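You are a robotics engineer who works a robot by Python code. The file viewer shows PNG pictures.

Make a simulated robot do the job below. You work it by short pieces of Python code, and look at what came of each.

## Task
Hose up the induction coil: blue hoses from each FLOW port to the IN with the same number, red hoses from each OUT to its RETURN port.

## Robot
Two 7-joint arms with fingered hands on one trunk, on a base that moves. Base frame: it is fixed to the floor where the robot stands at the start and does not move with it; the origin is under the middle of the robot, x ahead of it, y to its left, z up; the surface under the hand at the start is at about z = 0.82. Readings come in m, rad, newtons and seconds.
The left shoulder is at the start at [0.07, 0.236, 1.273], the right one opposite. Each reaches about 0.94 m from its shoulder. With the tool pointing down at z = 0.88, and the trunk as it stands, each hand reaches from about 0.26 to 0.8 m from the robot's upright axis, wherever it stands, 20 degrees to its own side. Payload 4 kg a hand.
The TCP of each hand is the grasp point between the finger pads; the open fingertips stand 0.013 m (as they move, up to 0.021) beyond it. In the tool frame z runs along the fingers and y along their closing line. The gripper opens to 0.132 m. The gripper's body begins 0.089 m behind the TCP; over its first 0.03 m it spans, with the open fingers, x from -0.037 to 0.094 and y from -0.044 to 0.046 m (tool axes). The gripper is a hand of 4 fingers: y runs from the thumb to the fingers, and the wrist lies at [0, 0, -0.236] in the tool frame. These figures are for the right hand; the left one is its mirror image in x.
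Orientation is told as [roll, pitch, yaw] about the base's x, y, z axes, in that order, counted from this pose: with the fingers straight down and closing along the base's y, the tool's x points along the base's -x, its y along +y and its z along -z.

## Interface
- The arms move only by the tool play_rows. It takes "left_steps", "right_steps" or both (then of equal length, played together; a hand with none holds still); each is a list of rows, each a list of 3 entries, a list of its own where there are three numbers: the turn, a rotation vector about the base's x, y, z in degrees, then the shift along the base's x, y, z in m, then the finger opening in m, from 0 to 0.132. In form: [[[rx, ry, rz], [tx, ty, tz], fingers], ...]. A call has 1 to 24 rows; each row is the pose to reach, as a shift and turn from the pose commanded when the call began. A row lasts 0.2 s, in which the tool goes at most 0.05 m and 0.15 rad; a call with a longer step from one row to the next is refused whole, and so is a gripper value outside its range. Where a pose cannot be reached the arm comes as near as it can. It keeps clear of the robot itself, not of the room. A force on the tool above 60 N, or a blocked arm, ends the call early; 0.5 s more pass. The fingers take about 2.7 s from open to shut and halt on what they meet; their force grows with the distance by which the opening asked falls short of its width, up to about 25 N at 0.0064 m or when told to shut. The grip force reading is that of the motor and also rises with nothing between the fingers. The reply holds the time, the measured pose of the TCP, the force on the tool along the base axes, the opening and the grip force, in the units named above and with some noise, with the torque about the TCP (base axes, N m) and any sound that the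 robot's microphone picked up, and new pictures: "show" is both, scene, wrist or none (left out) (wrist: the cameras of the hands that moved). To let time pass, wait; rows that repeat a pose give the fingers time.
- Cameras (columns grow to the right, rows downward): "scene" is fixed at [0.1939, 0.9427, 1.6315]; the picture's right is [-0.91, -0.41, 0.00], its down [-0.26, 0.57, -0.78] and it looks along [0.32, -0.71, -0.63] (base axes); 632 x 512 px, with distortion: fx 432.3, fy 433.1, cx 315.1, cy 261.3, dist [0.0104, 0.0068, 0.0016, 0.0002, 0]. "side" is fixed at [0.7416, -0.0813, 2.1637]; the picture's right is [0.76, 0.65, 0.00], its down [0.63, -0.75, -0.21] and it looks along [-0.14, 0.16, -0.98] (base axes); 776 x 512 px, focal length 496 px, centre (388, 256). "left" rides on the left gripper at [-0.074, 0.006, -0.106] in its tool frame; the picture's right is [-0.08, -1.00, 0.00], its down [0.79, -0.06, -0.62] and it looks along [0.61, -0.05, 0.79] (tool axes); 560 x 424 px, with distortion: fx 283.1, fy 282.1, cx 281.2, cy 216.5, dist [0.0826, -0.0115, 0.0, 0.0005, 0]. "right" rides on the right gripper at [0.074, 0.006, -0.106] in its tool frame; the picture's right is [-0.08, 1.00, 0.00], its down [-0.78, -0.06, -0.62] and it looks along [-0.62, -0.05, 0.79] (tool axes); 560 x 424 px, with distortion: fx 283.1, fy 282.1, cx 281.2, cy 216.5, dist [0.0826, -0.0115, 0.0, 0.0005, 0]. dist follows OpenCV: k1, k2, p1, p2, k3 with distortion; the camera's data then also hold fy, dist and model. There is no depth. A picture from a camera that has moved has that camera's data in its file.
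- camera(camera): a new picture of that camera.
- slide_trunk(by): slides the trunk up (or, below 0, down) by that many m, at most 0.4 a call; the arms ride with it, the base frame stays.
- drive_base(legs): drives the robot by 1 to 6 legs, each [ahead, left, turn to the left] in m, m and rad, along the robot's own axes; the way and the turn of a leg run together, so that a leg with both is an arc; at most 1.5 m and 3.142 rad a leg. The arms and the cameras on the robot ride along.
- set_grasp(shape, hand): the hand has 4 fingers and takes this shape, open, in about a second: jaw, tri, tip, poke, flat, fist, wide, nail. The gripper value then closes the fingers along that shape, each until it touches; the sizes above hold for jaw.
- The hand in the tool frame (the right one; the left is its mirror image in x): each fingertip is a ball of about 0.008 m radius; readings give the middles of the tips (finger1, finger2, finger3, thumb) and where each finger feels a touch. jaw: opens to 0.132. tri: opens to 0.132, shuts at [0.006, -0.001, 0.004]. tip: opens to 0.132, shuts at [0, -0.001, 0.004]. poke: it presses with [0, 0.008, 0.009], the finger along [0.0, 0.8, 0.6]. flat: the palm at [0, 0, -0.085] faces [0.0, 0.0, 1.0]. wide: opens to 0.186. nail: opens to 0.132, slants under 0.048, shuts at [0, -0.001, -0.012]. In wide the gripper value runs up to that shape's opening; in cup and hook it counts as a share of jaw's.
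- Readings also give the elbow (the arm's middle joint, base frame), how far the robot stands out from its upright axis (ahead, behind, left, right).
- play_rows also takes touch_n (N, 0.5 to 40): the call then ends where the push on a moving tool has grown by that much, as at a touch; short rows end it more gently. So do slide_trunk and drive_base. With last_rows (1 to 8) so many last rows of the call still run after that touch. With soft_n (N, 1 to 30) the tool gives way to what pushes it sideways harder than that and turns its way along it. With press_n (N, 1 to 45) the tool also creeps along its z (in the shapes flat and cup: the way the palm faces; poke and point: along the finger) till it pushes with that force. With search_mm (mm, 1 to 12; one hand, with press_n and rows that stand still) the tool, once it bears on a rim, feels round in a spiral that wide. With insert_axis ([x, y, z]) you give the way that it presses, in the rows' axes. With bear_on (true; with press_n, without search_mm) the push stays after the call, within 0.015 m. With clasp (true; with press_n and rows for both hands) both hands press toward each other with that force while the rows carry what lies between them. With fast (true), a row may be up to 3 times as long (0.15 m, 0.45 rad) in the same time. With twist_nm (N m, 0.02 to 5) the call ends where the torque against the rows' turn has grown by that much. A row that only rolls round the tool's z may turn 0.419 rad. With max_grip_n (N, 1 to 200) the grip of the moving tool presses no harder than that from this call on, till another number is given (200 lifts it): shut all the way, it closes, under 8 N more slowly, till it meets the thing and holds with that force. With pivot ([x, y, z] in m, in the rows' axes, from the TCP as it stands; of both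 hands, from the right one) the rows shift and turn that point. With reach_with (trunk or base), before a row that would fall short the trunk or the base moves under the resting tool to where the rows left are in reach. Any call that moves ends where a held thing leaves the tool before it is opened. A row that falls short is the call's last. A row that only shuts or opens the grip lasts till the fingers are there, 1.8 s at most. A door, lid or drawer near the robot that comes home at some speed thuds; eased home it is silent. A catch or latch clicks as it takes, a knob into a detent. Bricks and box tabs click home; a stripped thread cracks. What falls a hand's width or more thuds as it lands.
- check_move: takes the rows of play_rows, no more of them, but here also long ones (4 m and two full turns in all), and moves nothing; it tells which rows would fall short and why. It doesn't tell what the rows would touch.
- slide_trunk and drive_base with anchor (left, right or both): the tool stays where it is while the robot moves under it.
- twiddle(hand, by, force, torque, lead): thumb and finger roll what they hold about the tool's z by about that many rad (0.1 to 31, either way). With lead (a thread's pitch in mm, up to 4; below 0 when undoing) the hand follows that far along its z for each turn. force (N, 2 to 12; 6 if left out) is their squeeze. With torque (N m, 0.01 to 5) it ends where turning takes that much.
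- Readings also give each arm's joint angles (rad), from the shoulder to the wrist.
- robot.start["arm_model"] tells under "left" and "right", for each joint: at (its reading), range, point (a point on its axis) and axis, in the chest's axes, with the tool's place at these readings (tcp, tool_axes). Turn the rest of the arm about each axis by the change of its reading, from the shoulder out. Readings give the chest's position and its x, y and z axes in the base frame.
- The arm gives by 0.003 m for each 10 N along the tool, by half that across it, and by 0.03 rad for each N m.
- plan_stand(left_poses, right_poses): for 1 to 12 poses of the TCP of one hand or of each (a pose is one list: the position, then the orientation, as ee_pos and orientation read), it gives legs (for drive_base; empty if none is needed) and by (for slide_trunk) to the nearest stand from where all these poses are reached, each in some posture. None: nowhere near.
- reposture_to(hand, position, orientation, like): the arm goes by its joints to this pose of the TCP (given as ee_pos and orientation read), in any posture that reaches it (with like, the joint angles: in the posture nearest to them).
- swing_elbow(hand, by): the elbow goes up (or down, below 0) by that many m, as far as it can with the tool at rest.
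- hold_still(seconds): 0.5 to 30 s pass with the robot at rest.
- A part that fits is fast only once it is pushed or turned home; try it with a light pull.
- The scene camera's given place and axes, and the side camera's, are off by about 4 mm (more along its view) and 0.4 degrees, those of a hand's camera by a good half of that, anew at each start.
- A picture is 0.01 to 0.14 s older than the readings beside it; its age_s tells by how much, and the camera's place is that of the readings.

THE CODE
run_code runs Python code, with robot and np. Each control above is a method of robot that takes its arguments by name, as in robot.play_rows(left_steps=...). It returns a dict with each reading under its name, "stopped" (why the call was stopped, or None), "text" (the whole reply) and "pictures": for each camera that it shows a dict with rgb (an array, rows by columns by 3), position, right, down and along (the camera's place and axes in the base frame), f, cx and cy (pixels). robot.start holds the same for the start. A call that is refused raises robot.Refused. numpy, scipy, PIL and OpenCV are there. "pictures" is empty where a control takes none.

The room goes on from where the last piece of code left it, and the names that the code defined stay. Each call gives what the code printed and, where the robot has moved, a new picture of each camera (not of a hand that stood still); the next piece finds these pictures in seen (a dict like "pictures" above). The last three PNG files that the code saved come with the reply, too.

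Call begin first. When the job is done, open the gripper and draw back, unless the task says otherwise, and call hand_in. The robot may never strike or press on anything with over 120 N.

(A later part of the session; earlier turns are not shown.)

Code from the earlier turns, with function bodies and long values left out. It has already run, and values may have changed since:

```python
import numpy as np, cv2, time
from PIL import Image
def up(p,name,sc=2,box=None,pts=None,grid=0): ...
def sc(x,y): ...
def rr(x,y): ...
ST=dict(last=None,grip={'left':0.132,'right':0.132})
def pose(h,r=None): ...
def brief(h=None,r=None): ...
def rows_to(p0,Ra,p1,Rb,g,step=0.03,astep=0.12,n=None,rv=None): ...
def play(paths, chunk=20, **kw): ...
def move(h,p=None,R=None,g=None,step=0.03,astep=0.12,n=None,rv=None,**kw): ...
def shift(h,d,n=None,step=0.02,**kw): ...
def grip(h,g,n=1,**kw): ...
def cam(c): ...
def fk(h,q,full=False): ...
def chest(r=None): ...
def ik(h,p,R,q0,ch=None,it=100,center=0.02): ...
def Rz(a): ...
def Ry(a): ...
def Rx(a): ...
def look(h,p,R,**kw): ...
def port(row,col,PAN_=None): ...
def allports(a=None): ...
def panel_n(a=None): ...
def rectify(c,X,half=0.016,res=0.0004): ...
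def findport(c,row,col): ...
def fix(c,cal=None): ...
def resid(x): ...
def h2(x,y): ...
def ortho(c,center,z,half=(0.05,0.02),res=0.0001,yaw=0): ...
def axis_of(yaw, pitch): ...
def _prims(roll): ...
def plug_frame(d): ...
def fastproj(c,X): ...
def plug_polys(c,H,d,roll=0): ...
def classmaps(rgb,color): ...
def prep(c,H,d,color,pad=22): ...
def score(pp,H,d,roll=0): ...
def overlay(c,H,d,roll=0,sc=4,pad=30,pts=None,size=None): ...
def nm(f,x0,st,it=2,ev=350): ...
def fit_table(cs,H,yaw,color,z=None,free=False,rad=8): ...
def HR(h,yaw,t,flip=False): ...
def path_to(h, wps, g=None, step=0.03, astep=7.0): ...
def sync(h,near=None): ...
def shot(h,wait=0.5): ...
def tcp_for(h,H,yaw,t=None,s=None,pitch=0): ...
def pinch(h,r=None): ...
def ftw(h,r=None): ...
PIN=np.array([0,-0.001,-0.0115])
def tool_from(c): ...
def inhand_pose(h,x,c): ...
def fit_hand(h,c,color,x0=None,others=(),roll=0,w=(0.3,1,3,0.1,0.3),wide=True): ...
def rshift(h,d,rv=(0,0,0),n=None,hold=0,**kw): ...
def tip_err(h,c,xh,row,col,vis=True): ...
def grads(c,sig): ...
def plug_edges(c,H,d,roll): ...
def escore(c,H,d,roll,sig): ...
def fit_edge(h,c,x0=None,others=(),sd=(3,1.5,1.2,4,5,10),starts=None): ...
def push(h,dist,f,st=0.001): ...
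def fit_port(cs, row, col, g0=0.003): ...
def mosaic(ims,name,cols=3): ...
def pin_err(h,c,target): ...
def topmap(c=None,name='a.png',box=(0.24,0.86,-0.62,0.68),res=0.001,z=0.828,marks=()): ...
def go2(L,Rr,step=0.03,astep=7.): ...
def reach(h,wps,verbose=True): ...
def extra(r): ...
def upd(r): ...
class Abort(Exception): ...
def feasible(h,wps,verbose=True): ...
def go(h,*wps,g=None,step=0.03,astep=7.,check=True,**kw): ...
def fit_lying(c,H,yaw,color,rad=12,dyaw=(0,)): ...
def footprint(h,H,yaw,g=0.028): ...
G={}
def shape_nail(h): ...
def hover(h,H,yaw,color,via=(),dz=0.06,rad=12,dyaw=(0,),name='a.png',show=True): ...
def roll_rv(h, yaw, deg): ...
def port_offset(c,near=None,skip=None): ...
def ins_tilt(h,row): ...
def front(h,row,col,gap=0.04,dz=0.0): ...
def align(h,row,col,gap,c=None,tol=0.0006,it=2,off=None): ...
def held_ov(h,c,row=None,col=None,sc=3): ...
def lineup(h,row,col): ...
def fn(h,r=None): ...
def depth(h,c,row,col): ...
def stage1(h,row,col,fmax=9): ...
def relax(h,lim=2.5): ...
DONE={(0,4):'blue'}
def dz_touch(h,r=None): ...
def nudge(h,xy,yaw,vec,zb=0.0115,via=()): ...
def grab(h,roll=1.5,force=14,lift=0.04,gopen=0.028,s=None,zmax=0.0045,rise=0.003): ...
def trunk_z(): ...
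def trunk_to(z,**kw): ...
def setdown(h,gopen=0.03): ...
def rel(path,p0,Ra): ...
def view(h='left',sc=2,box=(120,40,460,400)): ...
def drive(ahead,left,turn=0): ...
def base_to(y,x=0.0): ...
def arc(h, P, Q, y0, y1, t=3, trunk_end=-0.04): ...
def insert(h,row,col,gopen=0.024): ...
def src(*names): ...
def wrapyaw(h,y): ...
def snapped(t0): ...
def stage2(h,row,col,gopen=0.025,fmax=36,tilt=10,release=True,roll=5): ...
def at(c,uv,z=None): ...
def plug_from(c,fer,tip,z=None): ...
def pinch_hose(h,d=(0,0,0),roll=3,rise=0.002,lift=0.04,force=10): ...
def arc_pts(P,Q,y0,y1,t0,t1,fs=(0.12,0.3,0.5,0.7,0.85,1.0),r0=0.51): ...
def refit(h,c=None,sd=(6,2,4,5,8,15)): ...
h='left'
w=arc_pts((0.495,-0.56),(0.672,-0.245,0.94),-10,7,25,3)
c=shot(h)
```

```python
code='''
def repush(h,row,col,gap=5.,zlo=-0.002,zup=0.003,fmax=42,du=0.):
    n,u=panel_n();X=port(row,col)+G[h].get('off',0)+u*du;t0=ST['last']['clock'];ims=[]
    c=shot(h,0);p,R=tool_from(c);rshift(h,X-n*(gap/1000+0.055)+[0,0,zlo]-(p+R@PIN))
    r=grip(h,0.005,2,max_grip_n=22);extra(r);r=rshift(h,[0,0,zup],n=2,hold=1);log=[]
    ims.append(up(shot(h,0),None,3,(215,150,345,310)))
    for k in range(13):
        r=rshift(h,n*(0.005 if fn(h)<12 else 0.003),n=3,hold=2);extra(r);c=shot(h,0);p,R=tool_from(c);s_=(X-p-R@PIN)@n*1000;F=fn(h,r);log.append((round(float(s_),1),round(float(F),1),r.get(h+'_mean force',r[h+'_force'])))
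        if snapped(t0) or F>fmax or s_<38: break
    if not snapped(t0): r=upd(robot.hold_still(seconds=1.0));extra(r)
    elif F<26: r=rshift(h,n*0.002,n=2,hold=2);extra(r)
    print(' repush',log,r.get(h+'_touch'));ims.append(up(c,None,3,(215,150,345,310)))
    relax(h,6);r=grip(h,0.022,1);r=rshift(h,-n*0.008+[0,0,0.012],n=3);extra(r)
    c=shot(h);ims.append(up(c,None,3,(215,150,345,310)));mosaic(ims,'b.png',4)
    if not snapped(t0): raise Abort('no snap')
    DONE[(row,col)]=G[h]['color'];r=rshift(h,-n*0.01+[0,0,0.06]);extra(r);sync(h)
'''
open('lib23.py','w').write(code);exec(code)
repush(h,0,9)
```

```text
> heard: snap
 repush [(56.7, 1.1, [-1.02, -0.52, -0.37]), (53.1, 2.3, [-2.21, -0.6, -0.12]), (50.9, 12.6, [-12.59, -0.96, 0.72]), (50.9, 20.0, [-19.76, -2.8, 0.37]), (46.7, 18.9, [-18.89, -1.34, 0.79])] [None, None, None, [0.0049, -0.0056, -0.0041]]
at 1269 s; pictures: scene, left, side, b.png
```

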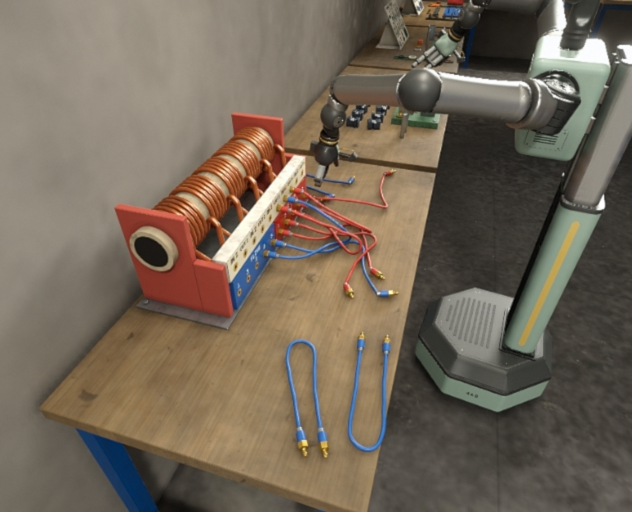

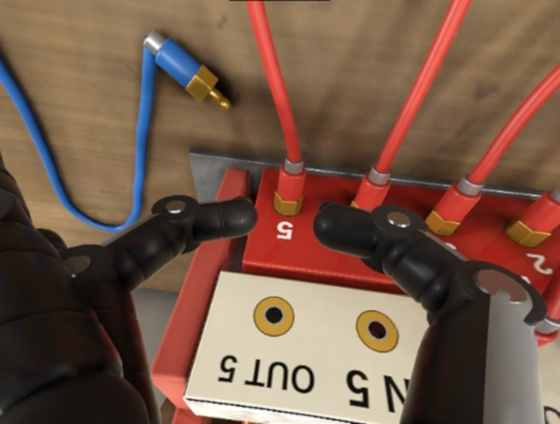

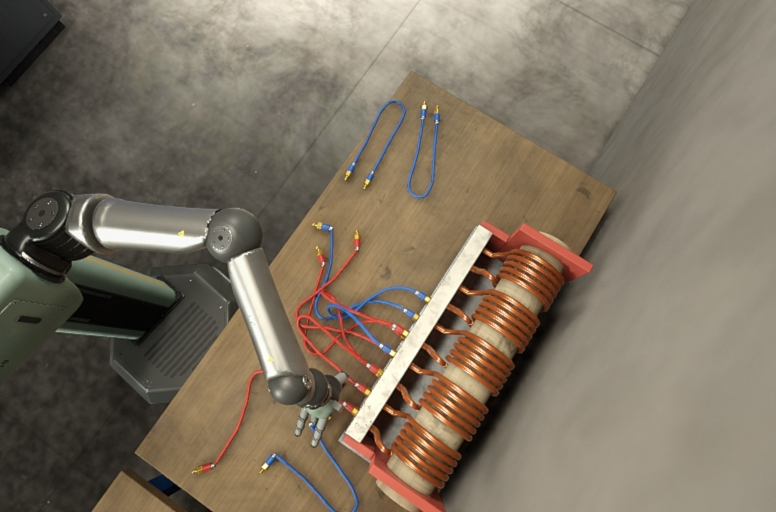

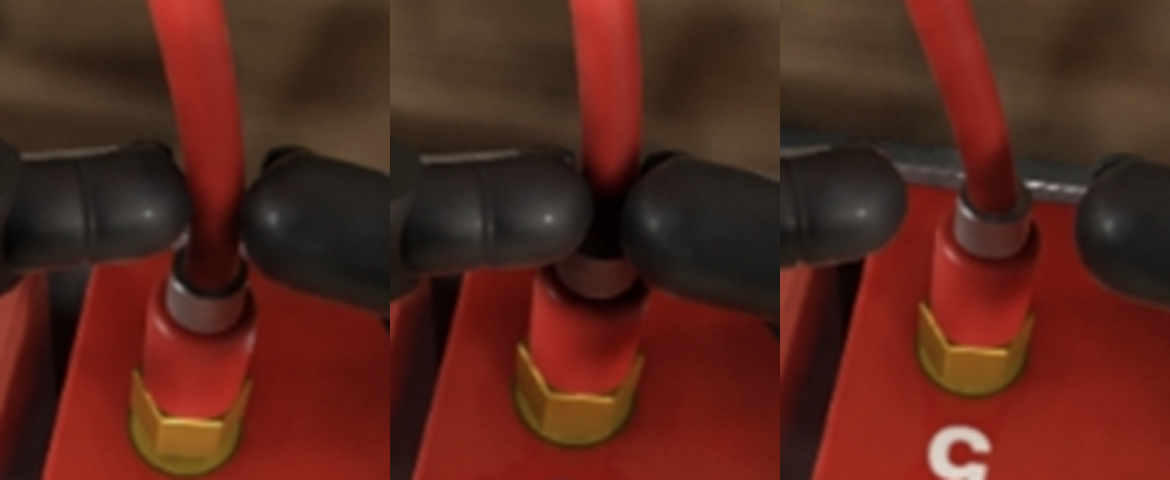

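```python
s=open('lib18.py').read()
s=s.replace("r=rshift(h,X-n*(gp/1000+0.054)+[0,0,0.003]-(p+R@PIN))","r=rshift(h,X-n*(gp/1000+0.054)+[0,0,-0.001]-(p+R@PIN))").replace("r=grip(h,0.005,2,max_grip_n=22);extra(r);log=[]","r=grip(h,0.005,2,max_grip_n=22);extra(r);rshift(h,[0,0,0.002],n=2,hold=1);log=[]").replace("fmax=36","fmax=30")
open('lib18.py','w').write(s);exec(s)
go(h,([0.67,-0.27,1.0],0,8))
f=hover(h,(0.670,-0.478),-90,'blue');brief(h)
```

```text
hover [ 0.6703 -0.4777  0.829 ] yaw -88.6 pitch 3.5 roll -0.6 v 848 e 64
left p [0.6701, -0.4494, 0.8764] o [ 0.   3.3 90.1] F [0.4, 0.3, 0.0] T [0.03, -0.01, 0.01] w 0.0261 gf 0.0 q [ 1.77  0.11 -2.22  1.16 -1.    0.45 -0.45]
at 1275 s; pictures: scene, left, side, a.png
```

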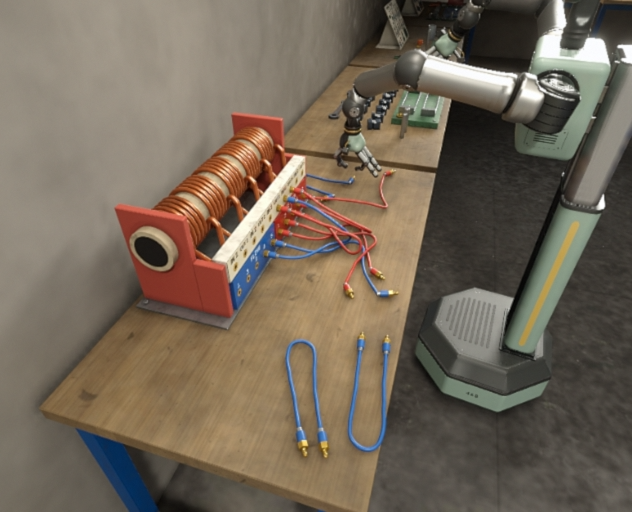

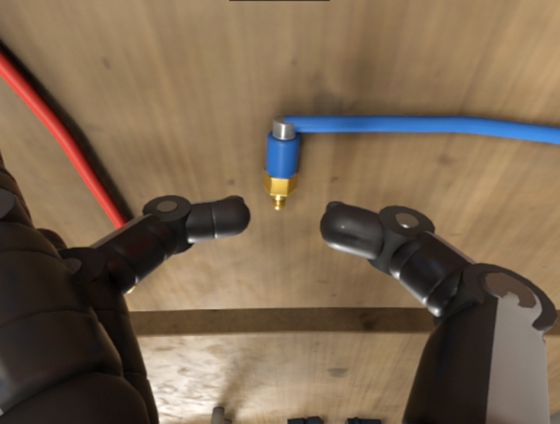

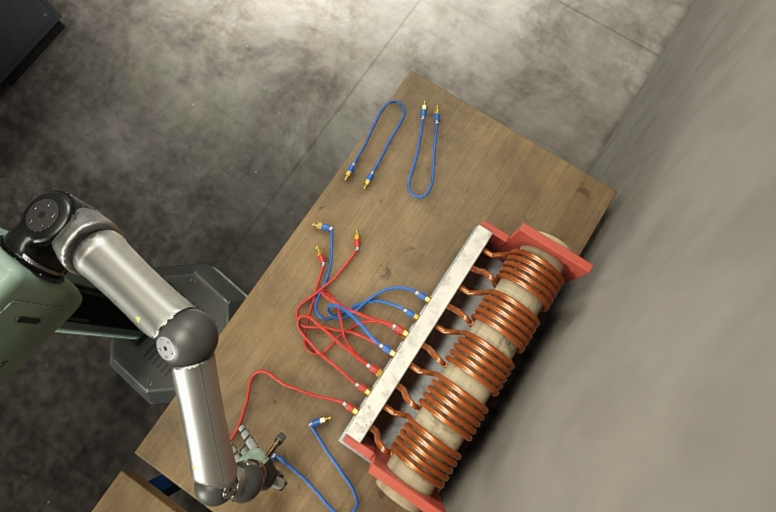

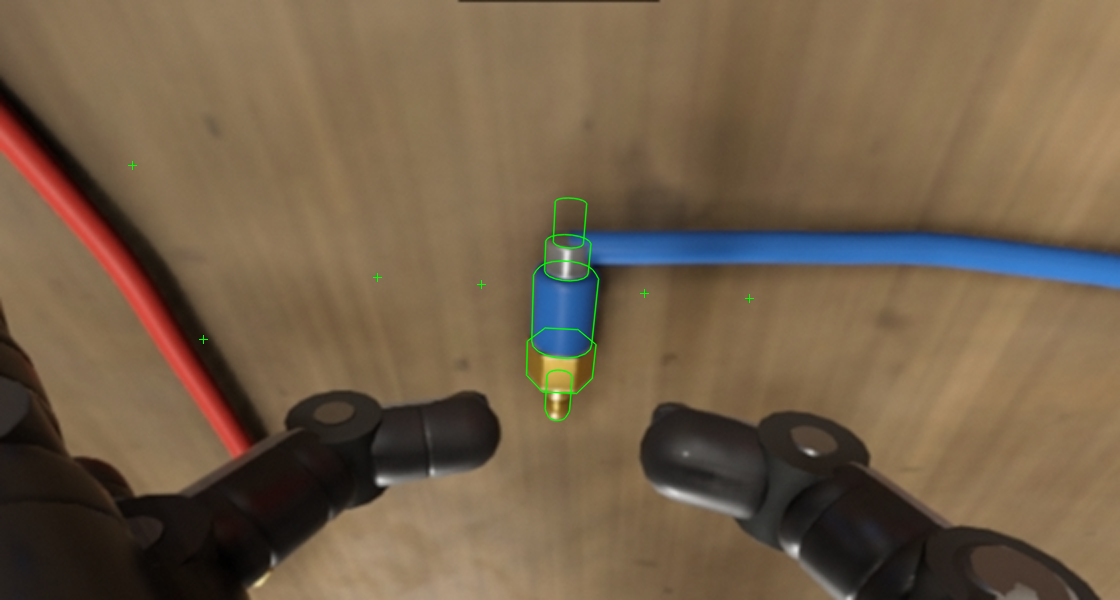

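```python
grab(h,s=0.027,roll=2.5);brief(h)
```

```text
down: ball height 2.1 mm [-0.7, -0.5, 2.7] [None, None, None, [-0.0009, -0.0236, -0.0029]]
 open: xh [26.4 -0.1 -4.3 -0.4 -0.7  5.8] e 108 True
 shut 0.0136 [1.2, -0.1, 2.6] ([0.0016, 0.0071, -0.0083], [-0.0001, -0.0112, -0.0077])
 xh [23.4  0.7 -4.8  0.1 -0.4 -3.6] e 79 dz -4.6 w 0.0099
left p [0.6668, -0.4505, 0.8618] o [ 2.8  2.9 91.7] F [0.0, 0.3, -0.1] T [0.0, -0.01, 0.0] w 0.0099 gf 14.6 q [ 1.72  0.08 -2.2   1.05 -1.06  0.48 -0.5 ]
at 1287 s; pictures: scene, left, side, b.png
```

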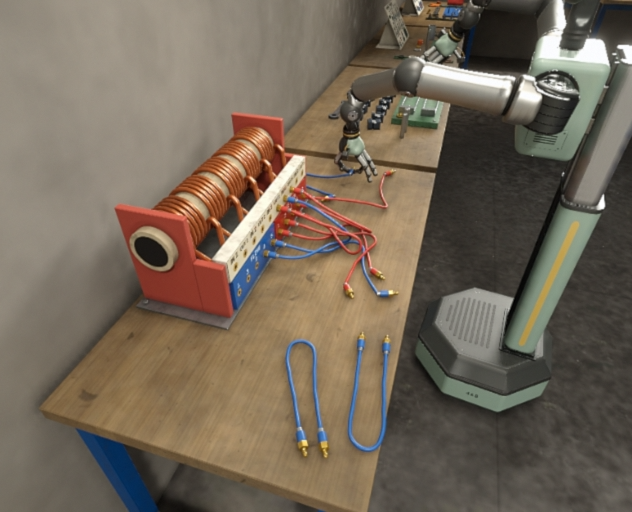

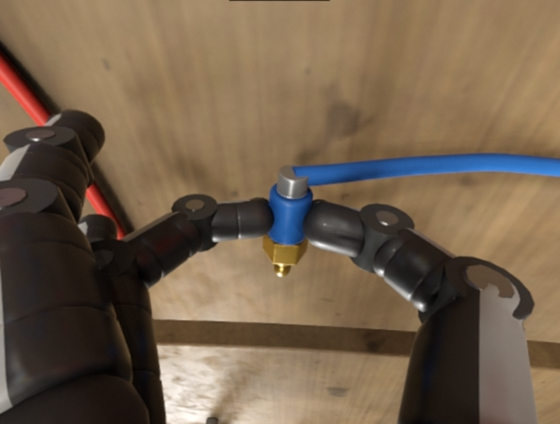

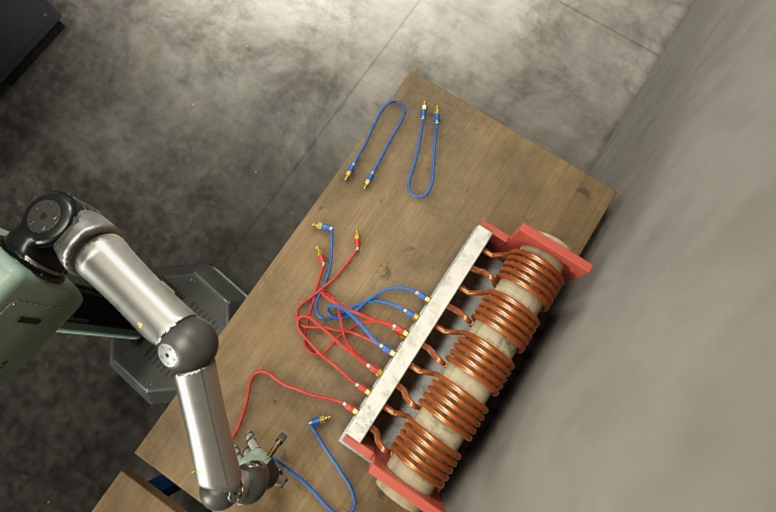

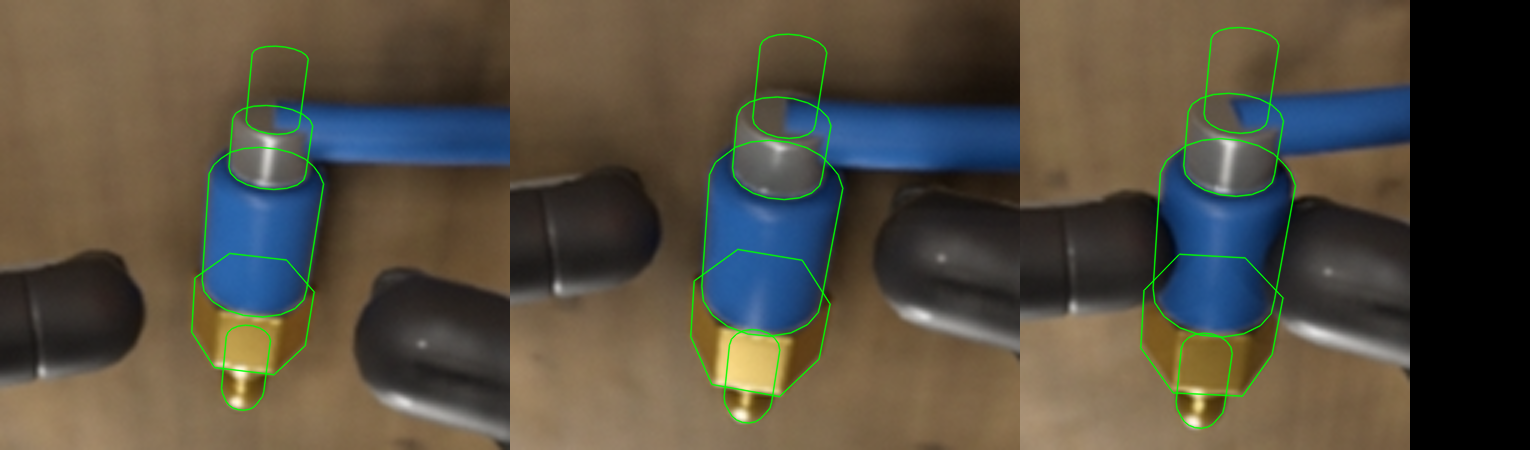

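```python
go(h,([0.65,-0.44,0.98],-75,8),([0.62,-0.42,1.08],-40,18),step=0.015,astep=5)
trunk_to(0.18);sync(h);sync('right')
go(h,([0.58,-0.40,1.42],-20,28),step=0.012,astep=4)
brief(h);refit(h);
```

```text
left p [0.5781, -0.3983, 1.4211] o [ -0.5  27.8 159.6] F [0.1, -0.1, -1.3] T [0.02, -0.03, 0.0] w 0.0098 gf 13.5 q [ 2.41  0.65 -1.83  1.99 -1.26  0.29  1.05]
 xh [23.1  1.  -4.9 -0.2 -0.4 -0.5] e 92 dz -4.8 w 0.0098
at 1298 s; pictures: scene, right, left, side
```

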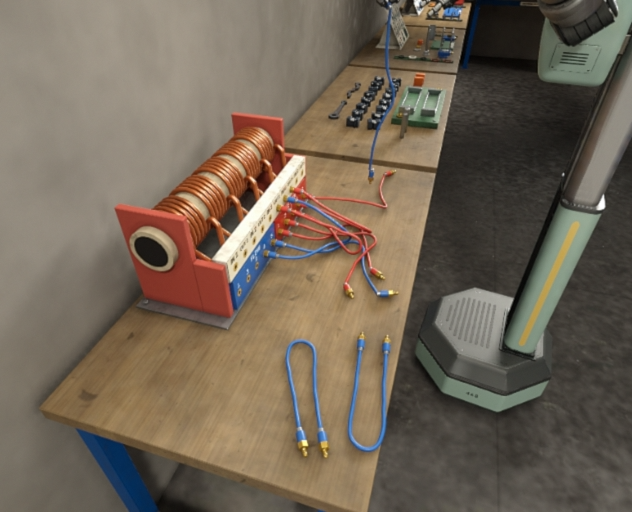

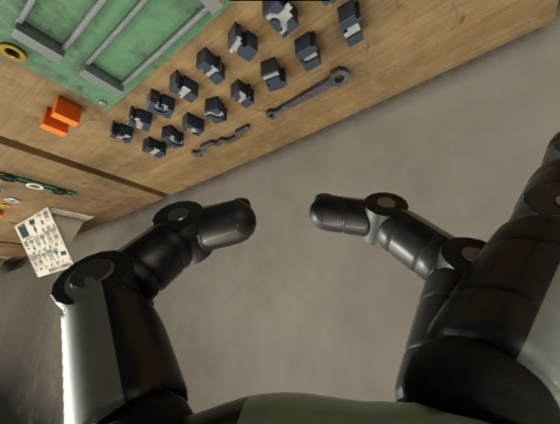

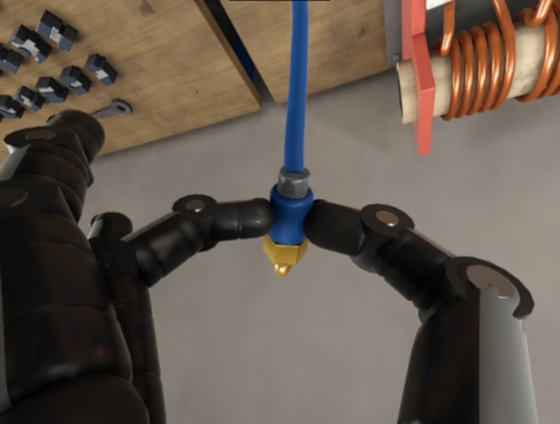

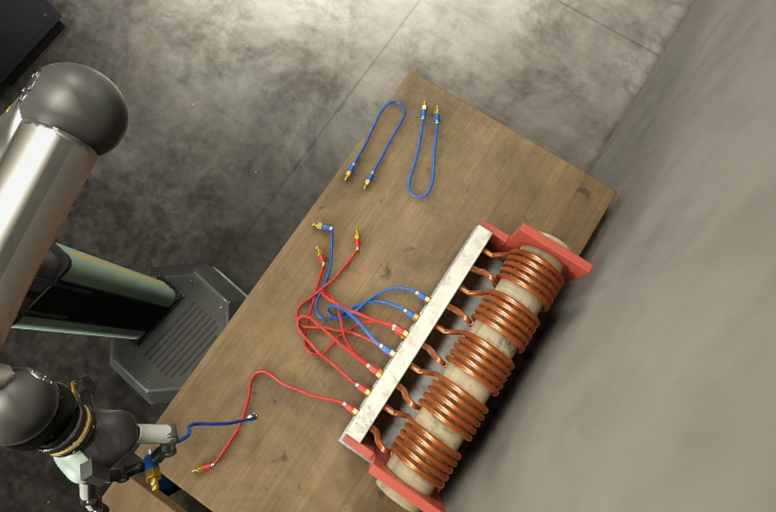

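```python
go(h,([0.51,-0.36,1.45],-10,33),step=0.012,astep=4)
base_to(0.0,0.0)
go(h,([0.54,0.42,1.43],10,28),([0.665,0.58,1.40],15,20),step=0.012,astep=4)
upd(robot.hold_still(seconds=3))
w=arc_pts((0.655,0.57),(0.60,0.22,0.90),10,-65,20,3)
go(h,([0.665,0.58,1.35],10,20),*w[:4],step=0.015,astep=4)
trunk_to(-0.04,anchor='left');sync('right');sync(h)
go(h,*w[4:],([0.60,0.20,0.86],-65,3),step=0.015,astep=4)
setdown(h);c=shot(h);up(c,'b.png',2)
topmap(None,'a.png',box=(0.24,0.8,-0.1,0.72),res=0.0007);
```

```text
base [0.0022, 0.004, -0.006]
set down at [0.5995, 0.2007, 0.8325] True
at 1350 s; pictures: scene, right, left, side, b.png, a.png
```

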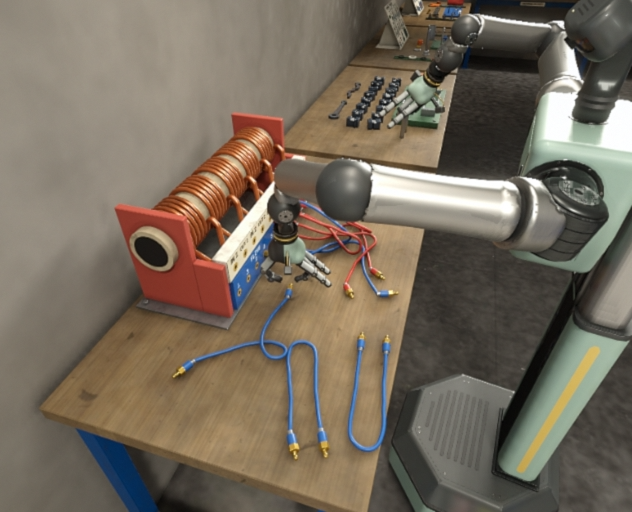

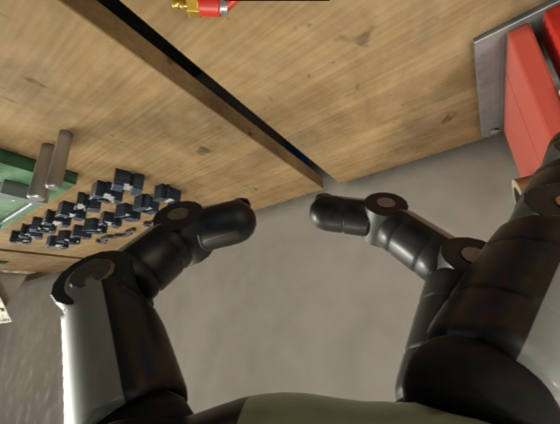

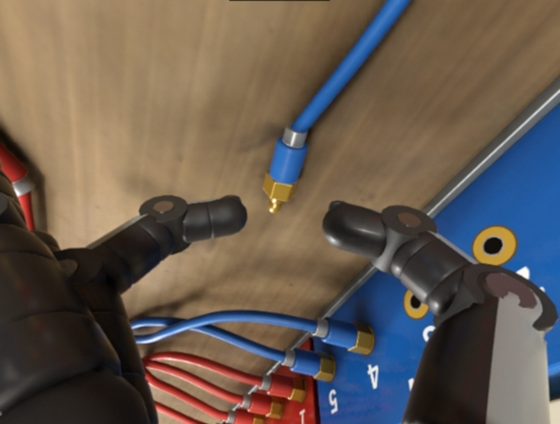

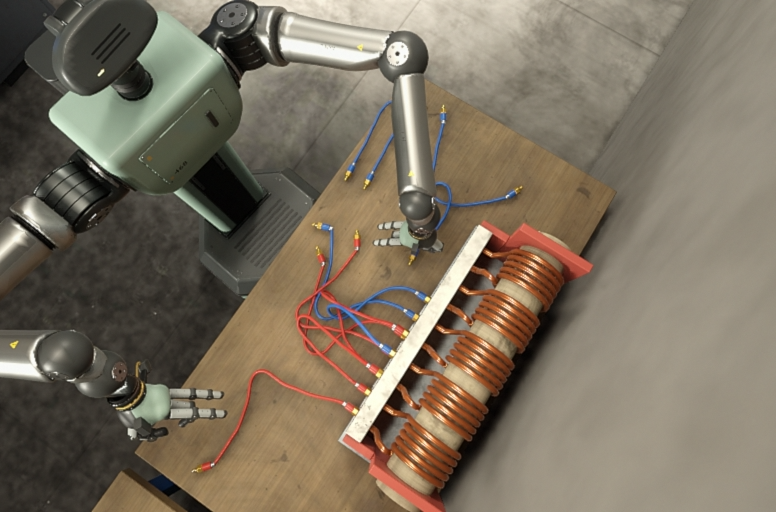

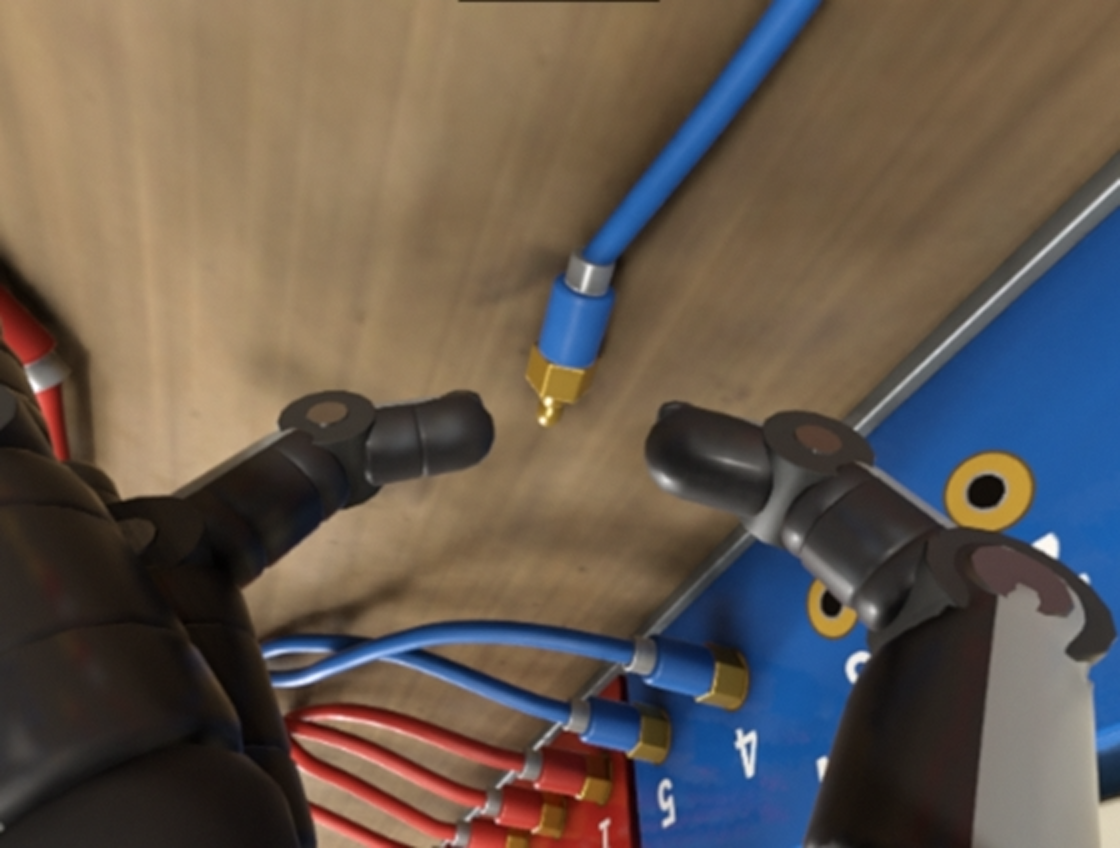

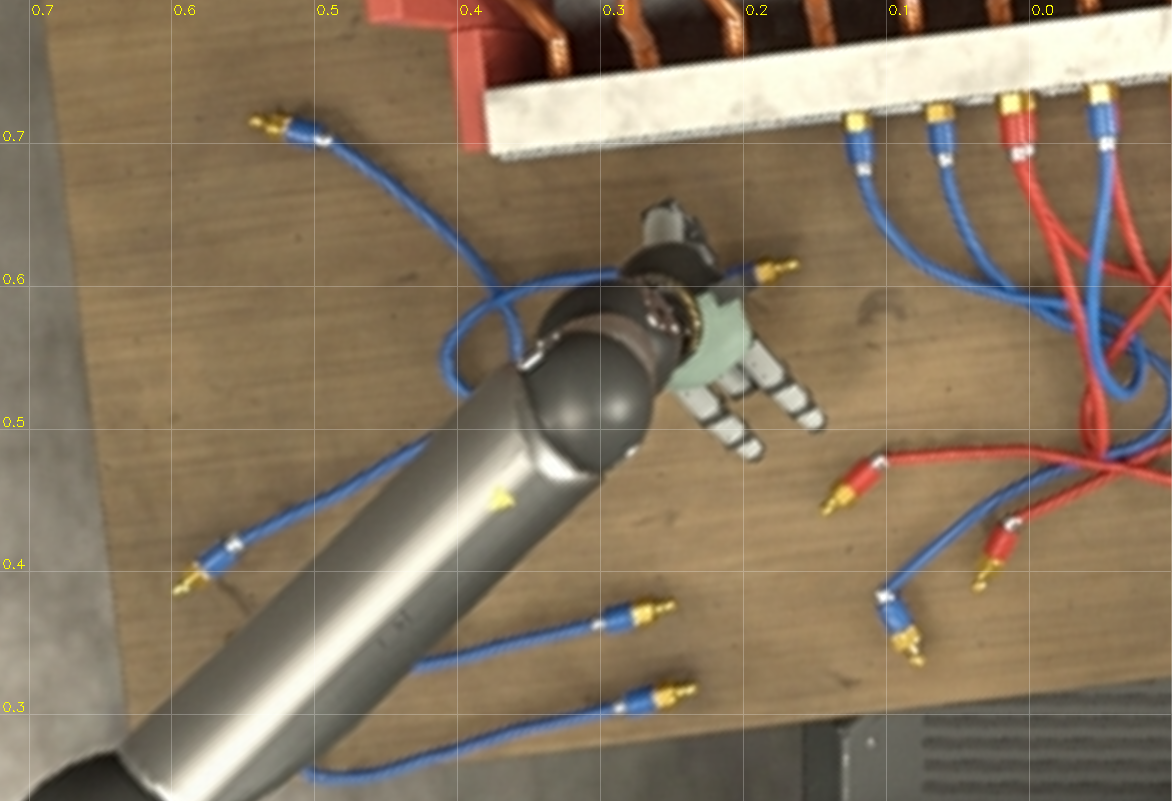

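```python
H0,y0=plug_from(c,(295,136),(274,207));print(H0,y0)
f=hover(h,H0[:2],y0,'blue',show=False);grab(h);brief(h)
go(h,([0.60,0.20,0.92],-50,3),([0.615,0.19,0.93],7,3),step=0.012,astep=5);refit(h)
go(h,front(h,0,2,0.03,0.025),step=0.012);c=shot(h);Image.fromarray(refit(h,c)).save('a.png')
```

```text
[0.6117 0.1734 0.829 ] -74.05074171062381
hover [0.613  0.1721 0.8295] yaw -73.7 pitch 3.5 roll 1.2 v 1407 e 76
down: ball height -1.8 mm [0.1, 0.7, 3.3] [None, [-0.0051, 0.0172, -0.0023], None, [-0.0017, -0.0227, -0.0036]]
 open: xh [28.9 -0.3 -4.2  0.4 -1.6  3. ] e 101 True
 shut 0.0151 [0.3, 0.5, 1.6] ([-0.0003, 0.0081, -0.0083], [0.0002, -0.0115, -0.0087])
 xh [30.1  0.7 -6.8 -0.5  1.2  0. ] e 86 dz -7.0 w 0.0106
left p [0.6004, 0.2002, 0.8611] o [  1.4   3.2 105.8] F [0.6, 0.6, 0.4] T [-0.02, 0.0, -0.01] w 0.0106 gf 13.7 q [ 1.77  0.49 -2.16  1.43 -1.06  0.28 -0.33]
 xh [30.   0.8 -7.1  0.   0.4  2.1] e 107 dz -7.0 w 0.0106
 xh [30.2  0.9 -7.2 -0.2  0.3  0. ] e 84 dz -7.1 w 0.0106
at 1370 s; pictures: scene, left, side, b.png, a.png
```

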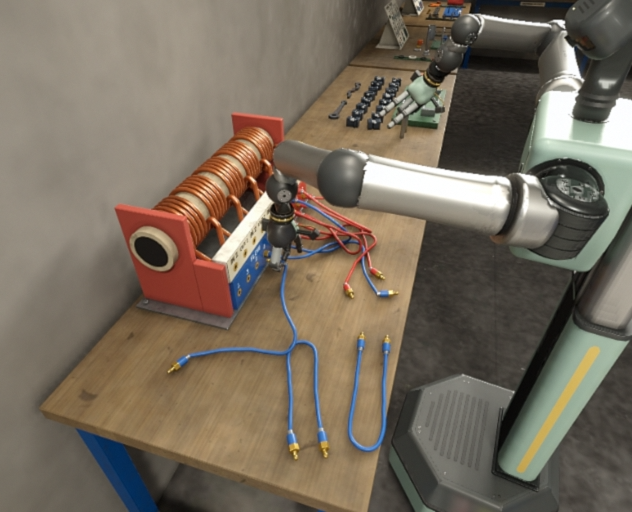

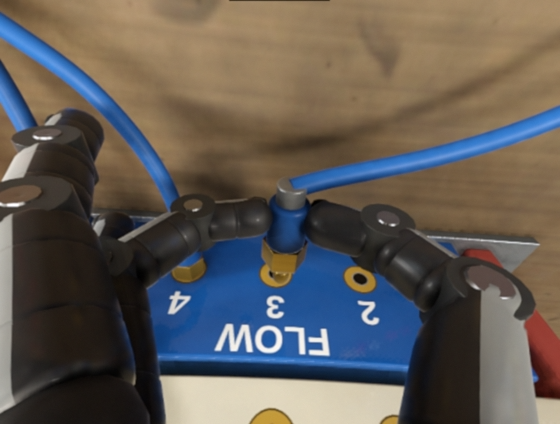

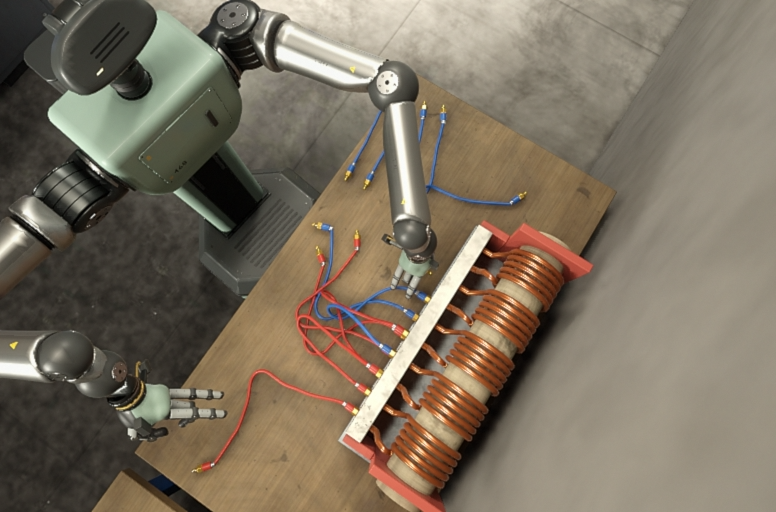

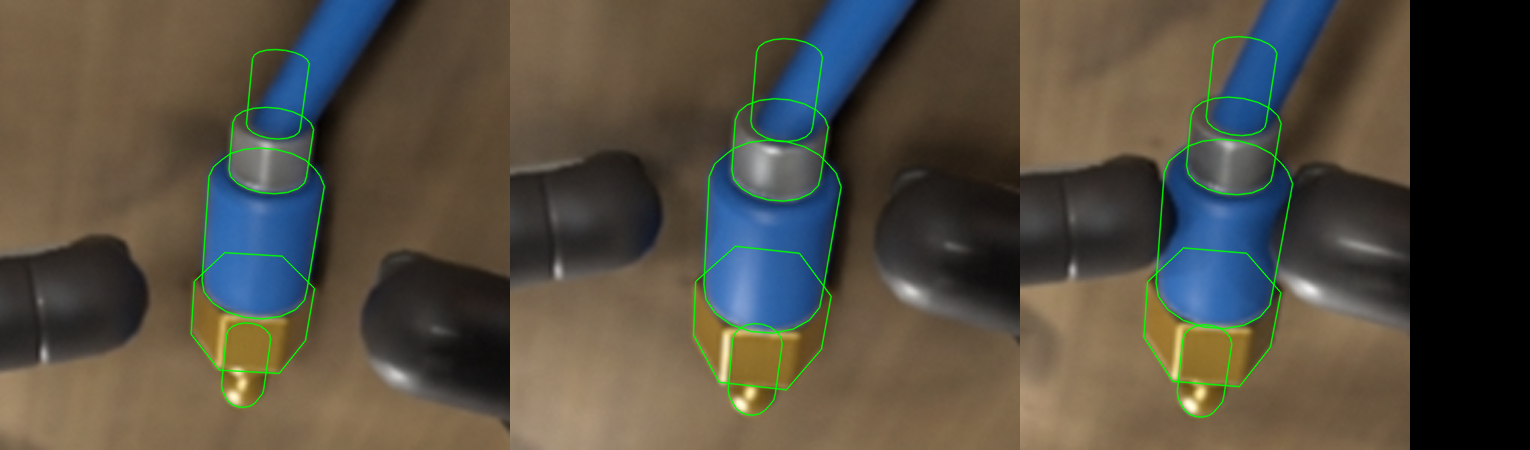

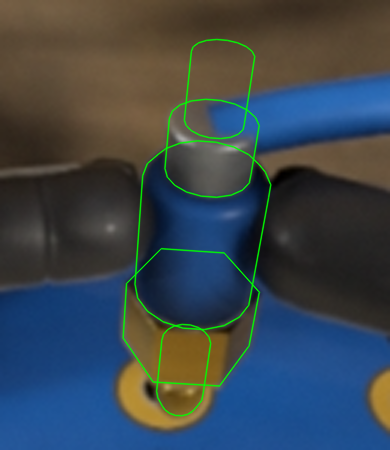

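```python
go(h,([0.58,0.16,0.92],7,3),([0.44,0.20,0.93],7,3),([0.44,0.17,0.90],7,3),([0.56,0.15,0.90],7,3),step=0.012)
refit(h);go(h,front(h,0,2,0.03,0.025),step=0.012);c=shot(h);Image.fromarray(refit(h,c)).save('b.png')
topmap(None,'a.png',box=(0.24,0.8,-0.1,0.72),res=0.0007);
```

```text
xh [29.9  1.4 -7.2 -0.1  0.3 -1.2] e 94 dz -7.0 w 0.0093
 xh [30.   1.4 -7.2 -0.2  0.2 -2. ] e 74 dz -7.2 w 0.0093
at 1381 s; pictures: scene, side, b.png, a.png
```

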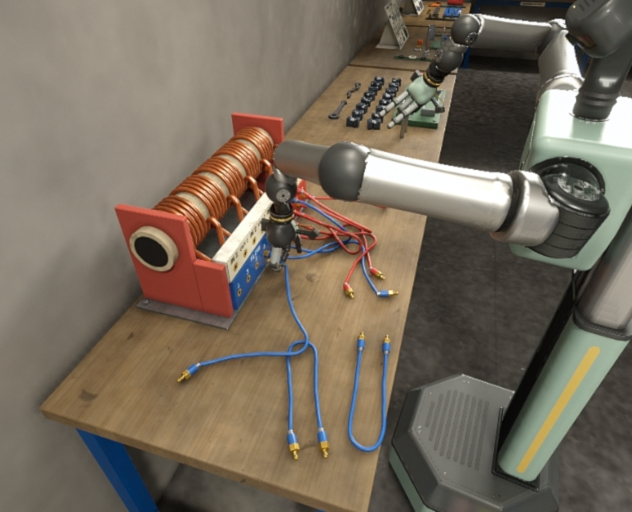

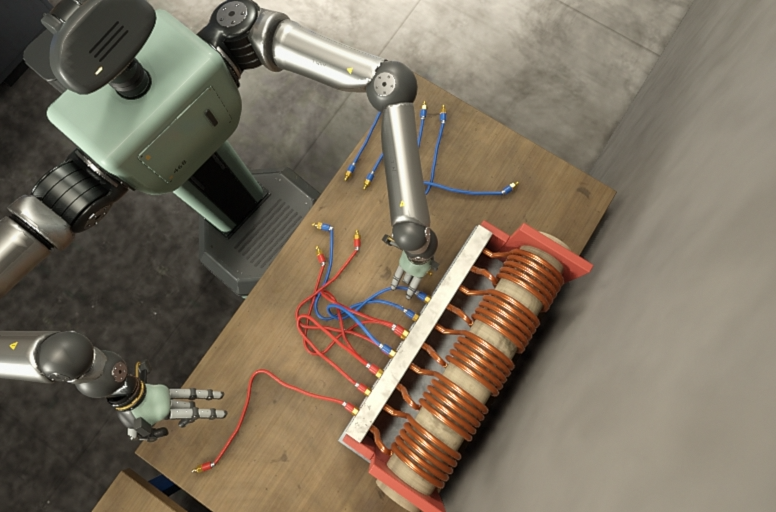

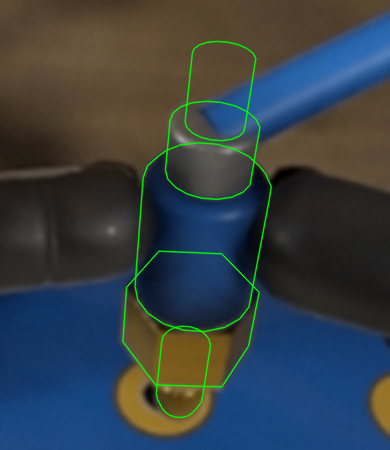

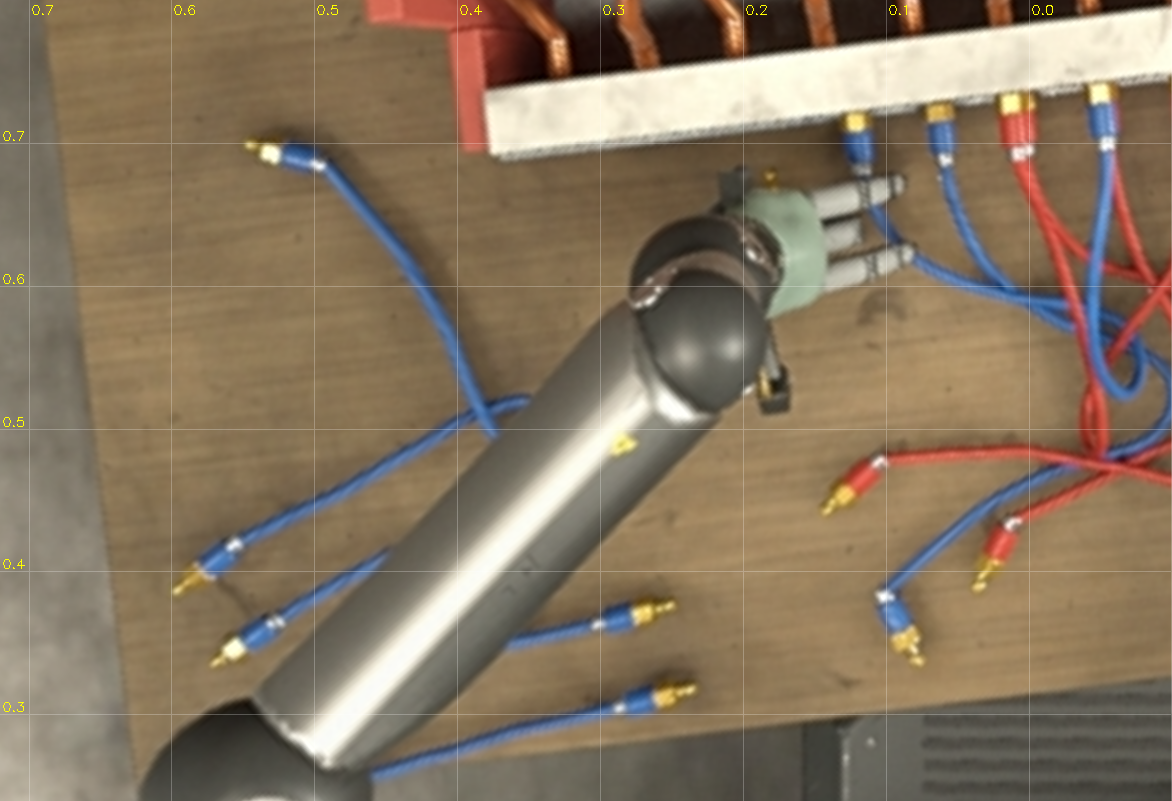

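```python
insert(h,0,2);brief(h)
```

```text
xh [29.9  1.4 -7.1 -0.2  0.  -2.2] e 76 dz -7.0 w 0.0093
 aligned 0.016 [0.  0.7 0.5] ang 0.1 off [ 0.1 -0.5  0.2] 1
 xh [30.   1.3 -7.1 -0.4  0.2 -1.1] e 80 dz -7.0 w 0.0093
 aligned 0.004 [0.  1.3 0.7] ang 0.3 off [ 0.  -0.1  0.4] 0
 stage1 [(4.3, 0.4), (5.5, 1.4), (8.1, 5.6), (9.3, 4.7), (12.4, 4.9)] [12.4  0.7 -1.2] [-4.5, -0.3, -1.1]
 released: gap,yaw,pitch [6.  1.2 2.5]
 stage2 [(54.8, 1.1), (54.8, 10.5), (54.6, 19.7), (53.0, 24.9), (52.7, 30.5)] [None, None, None, [0.0049, -0.0062, -0.0032]]
 after: snap False gap,yaw,pitch [3.2 0.3 3.9]
Traceback (most recent call last):
  File "code121", line 1, in <module>
    insert(h,0,2);brief(h)
    ~~~~~~^^^^^^^
  File "code72", line 3, in insert
    lineup(h,row,col);stage1(h,row,col);stage2(h,row,col,gopen);sync(h)
                                        ~~~~~~^^^^^^^^^^^^^^^^^
Abort: no snap
at 1409 s; pictures: scene, left, side, b.png
```

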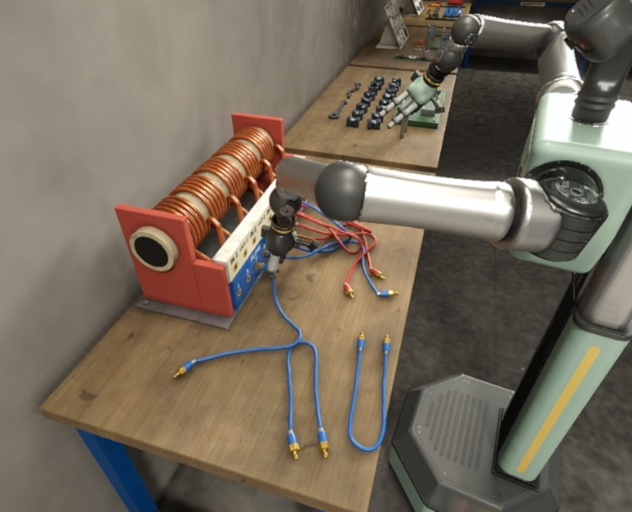

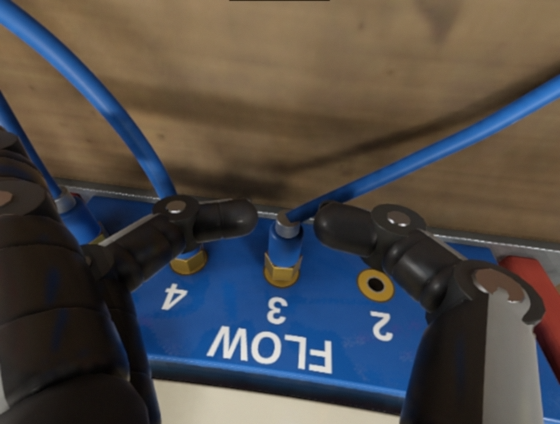

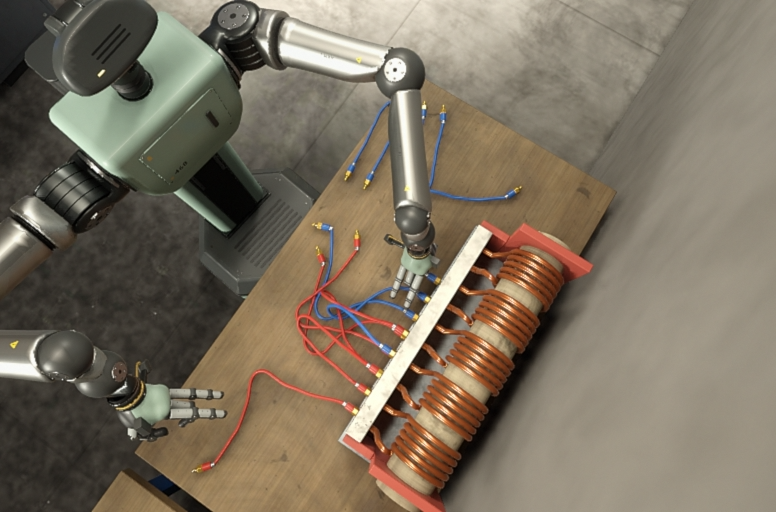

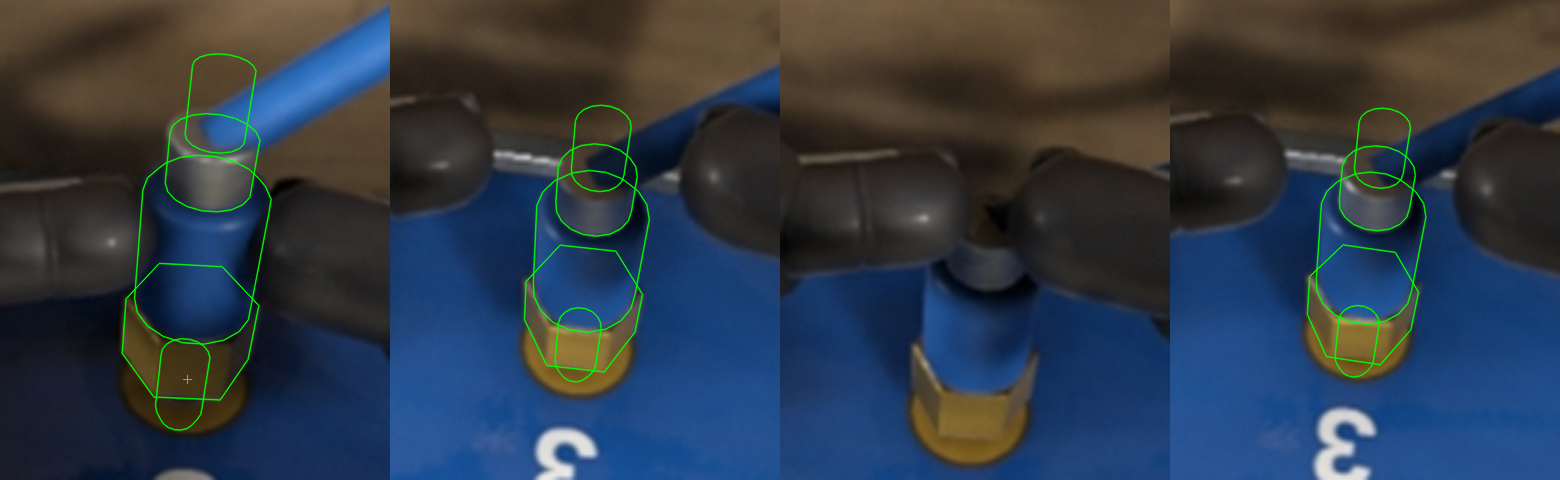

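```python
code='''
def push_home(h,row,col,t0,fmax=40,lifts=2):
    n,u=panel_n();X=port(row,col)+G[h].get('off',0);log=[];nl=0
    for k in range(16):
        F=fn(h)
        if F>17 and nl<lifts: r=rshift(h,[0,0,0.0015]+n*0.0008,n=2,hold=2);nl+=1
        else: r=rshift(h,n*(0.005 if F<9 else 0.003),n=3,hold=2)
        extra(r);c=shot(h,0);p,R=tool_from(c);e=(p+R@PIN-X)*1000;F=fn(h,r);f=np.array(r.get(h+'_mean force',r[h+'_force']))
        log.append('s%.1f u%.1f z%.1f F%.0f/%.1f/%.1f'%(-e@n,e@u,e[2],F,f@u,f[2]))
        if snapped(t0) or F>fmax or -e@n<38: break
    if not snapped(t0): r=upd(robot.hold_still(seconds=1.0));extra(r)
    elif F<22: r=rshift(h,n*0.002,n=2,hold=2);extra(r)
    print(' push',log);return c
def repush(h,row,col,gap=5.,zlo=-0.002,zup=0.002,fmax=40,du=0.,lifts=2):
    n,u=panel_n();X=port(row,col)+G[h].get('off',0)+u*du;t0=ST['last']['clock'];ims=[]
    c=shot(h,0);p,R=tool_from(c);rshift(h,X-n*(gap/1000+0.055)+[0,0,zlo]-(p+R@PIN))
    r=grip(h,0.005,2,max_grip_n=22);extra(r);r=rshift(h,[0,0,zup],n=2,hold=1)
    ims.append(up(shot(h,0),None,3,(215,150,345,310)))
    c=push_home(h,row,col,t0,fmax,lifts);ims.append(up(c,None,3,(215,150,345,310)))
    relax(h,6);r=grip(h,0.022,1);r=rshift(h,-n*0.008+[0,0,0.012],n=3);extra(r)
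    c=shot(h);o=fit_port([c],row,col)[0];print(' after: snap',snapped(t0),'gap,yaw,pitch',np.round(o[0][:3],1));ims.append(up(c,None,3,(215,150,345,310)));mosaic(ims,'b.png',4)
    if not snapped(t0): raise Abort('no snap')
    DONE[(row,col)]=G[h]['color'];r=rshift(h,-n*0.01+[0,0,0.06]);extra(r);sync(h)
'''
open('lib23.py','w').write(code);exec(code)
repush(h,0,2,gap=4,zlo=-0.001,zup=0.001)
```

```text
> heard: snap
 push ['s53.8 u0.9 z-1.0 F1/-0.7/0.1', 's50.1 u0.1 z-0.8 F6/-1.0/0.2', 's45.7 u0.6 z0.7 F9/-1.8/3.3', 's44.3 u0.6 z-0.7 F14/-1.8/3.1', 's44.7 u0.5 z-0.7 F20/-1.1/2.3', 's44.5 u0.5 z-0.8 F23/-2.4/1.8', 's44.8 u0.7 z-0.3 F23/-2.3/0.9', 's41.0 u-1.3 z0.7 F23/-2.0/1.1']
 after: snap True gap,yaw,pitch [-0.7 -0.4  1.9]
at 1428 s; pictures: scene, left, side, b.png
```

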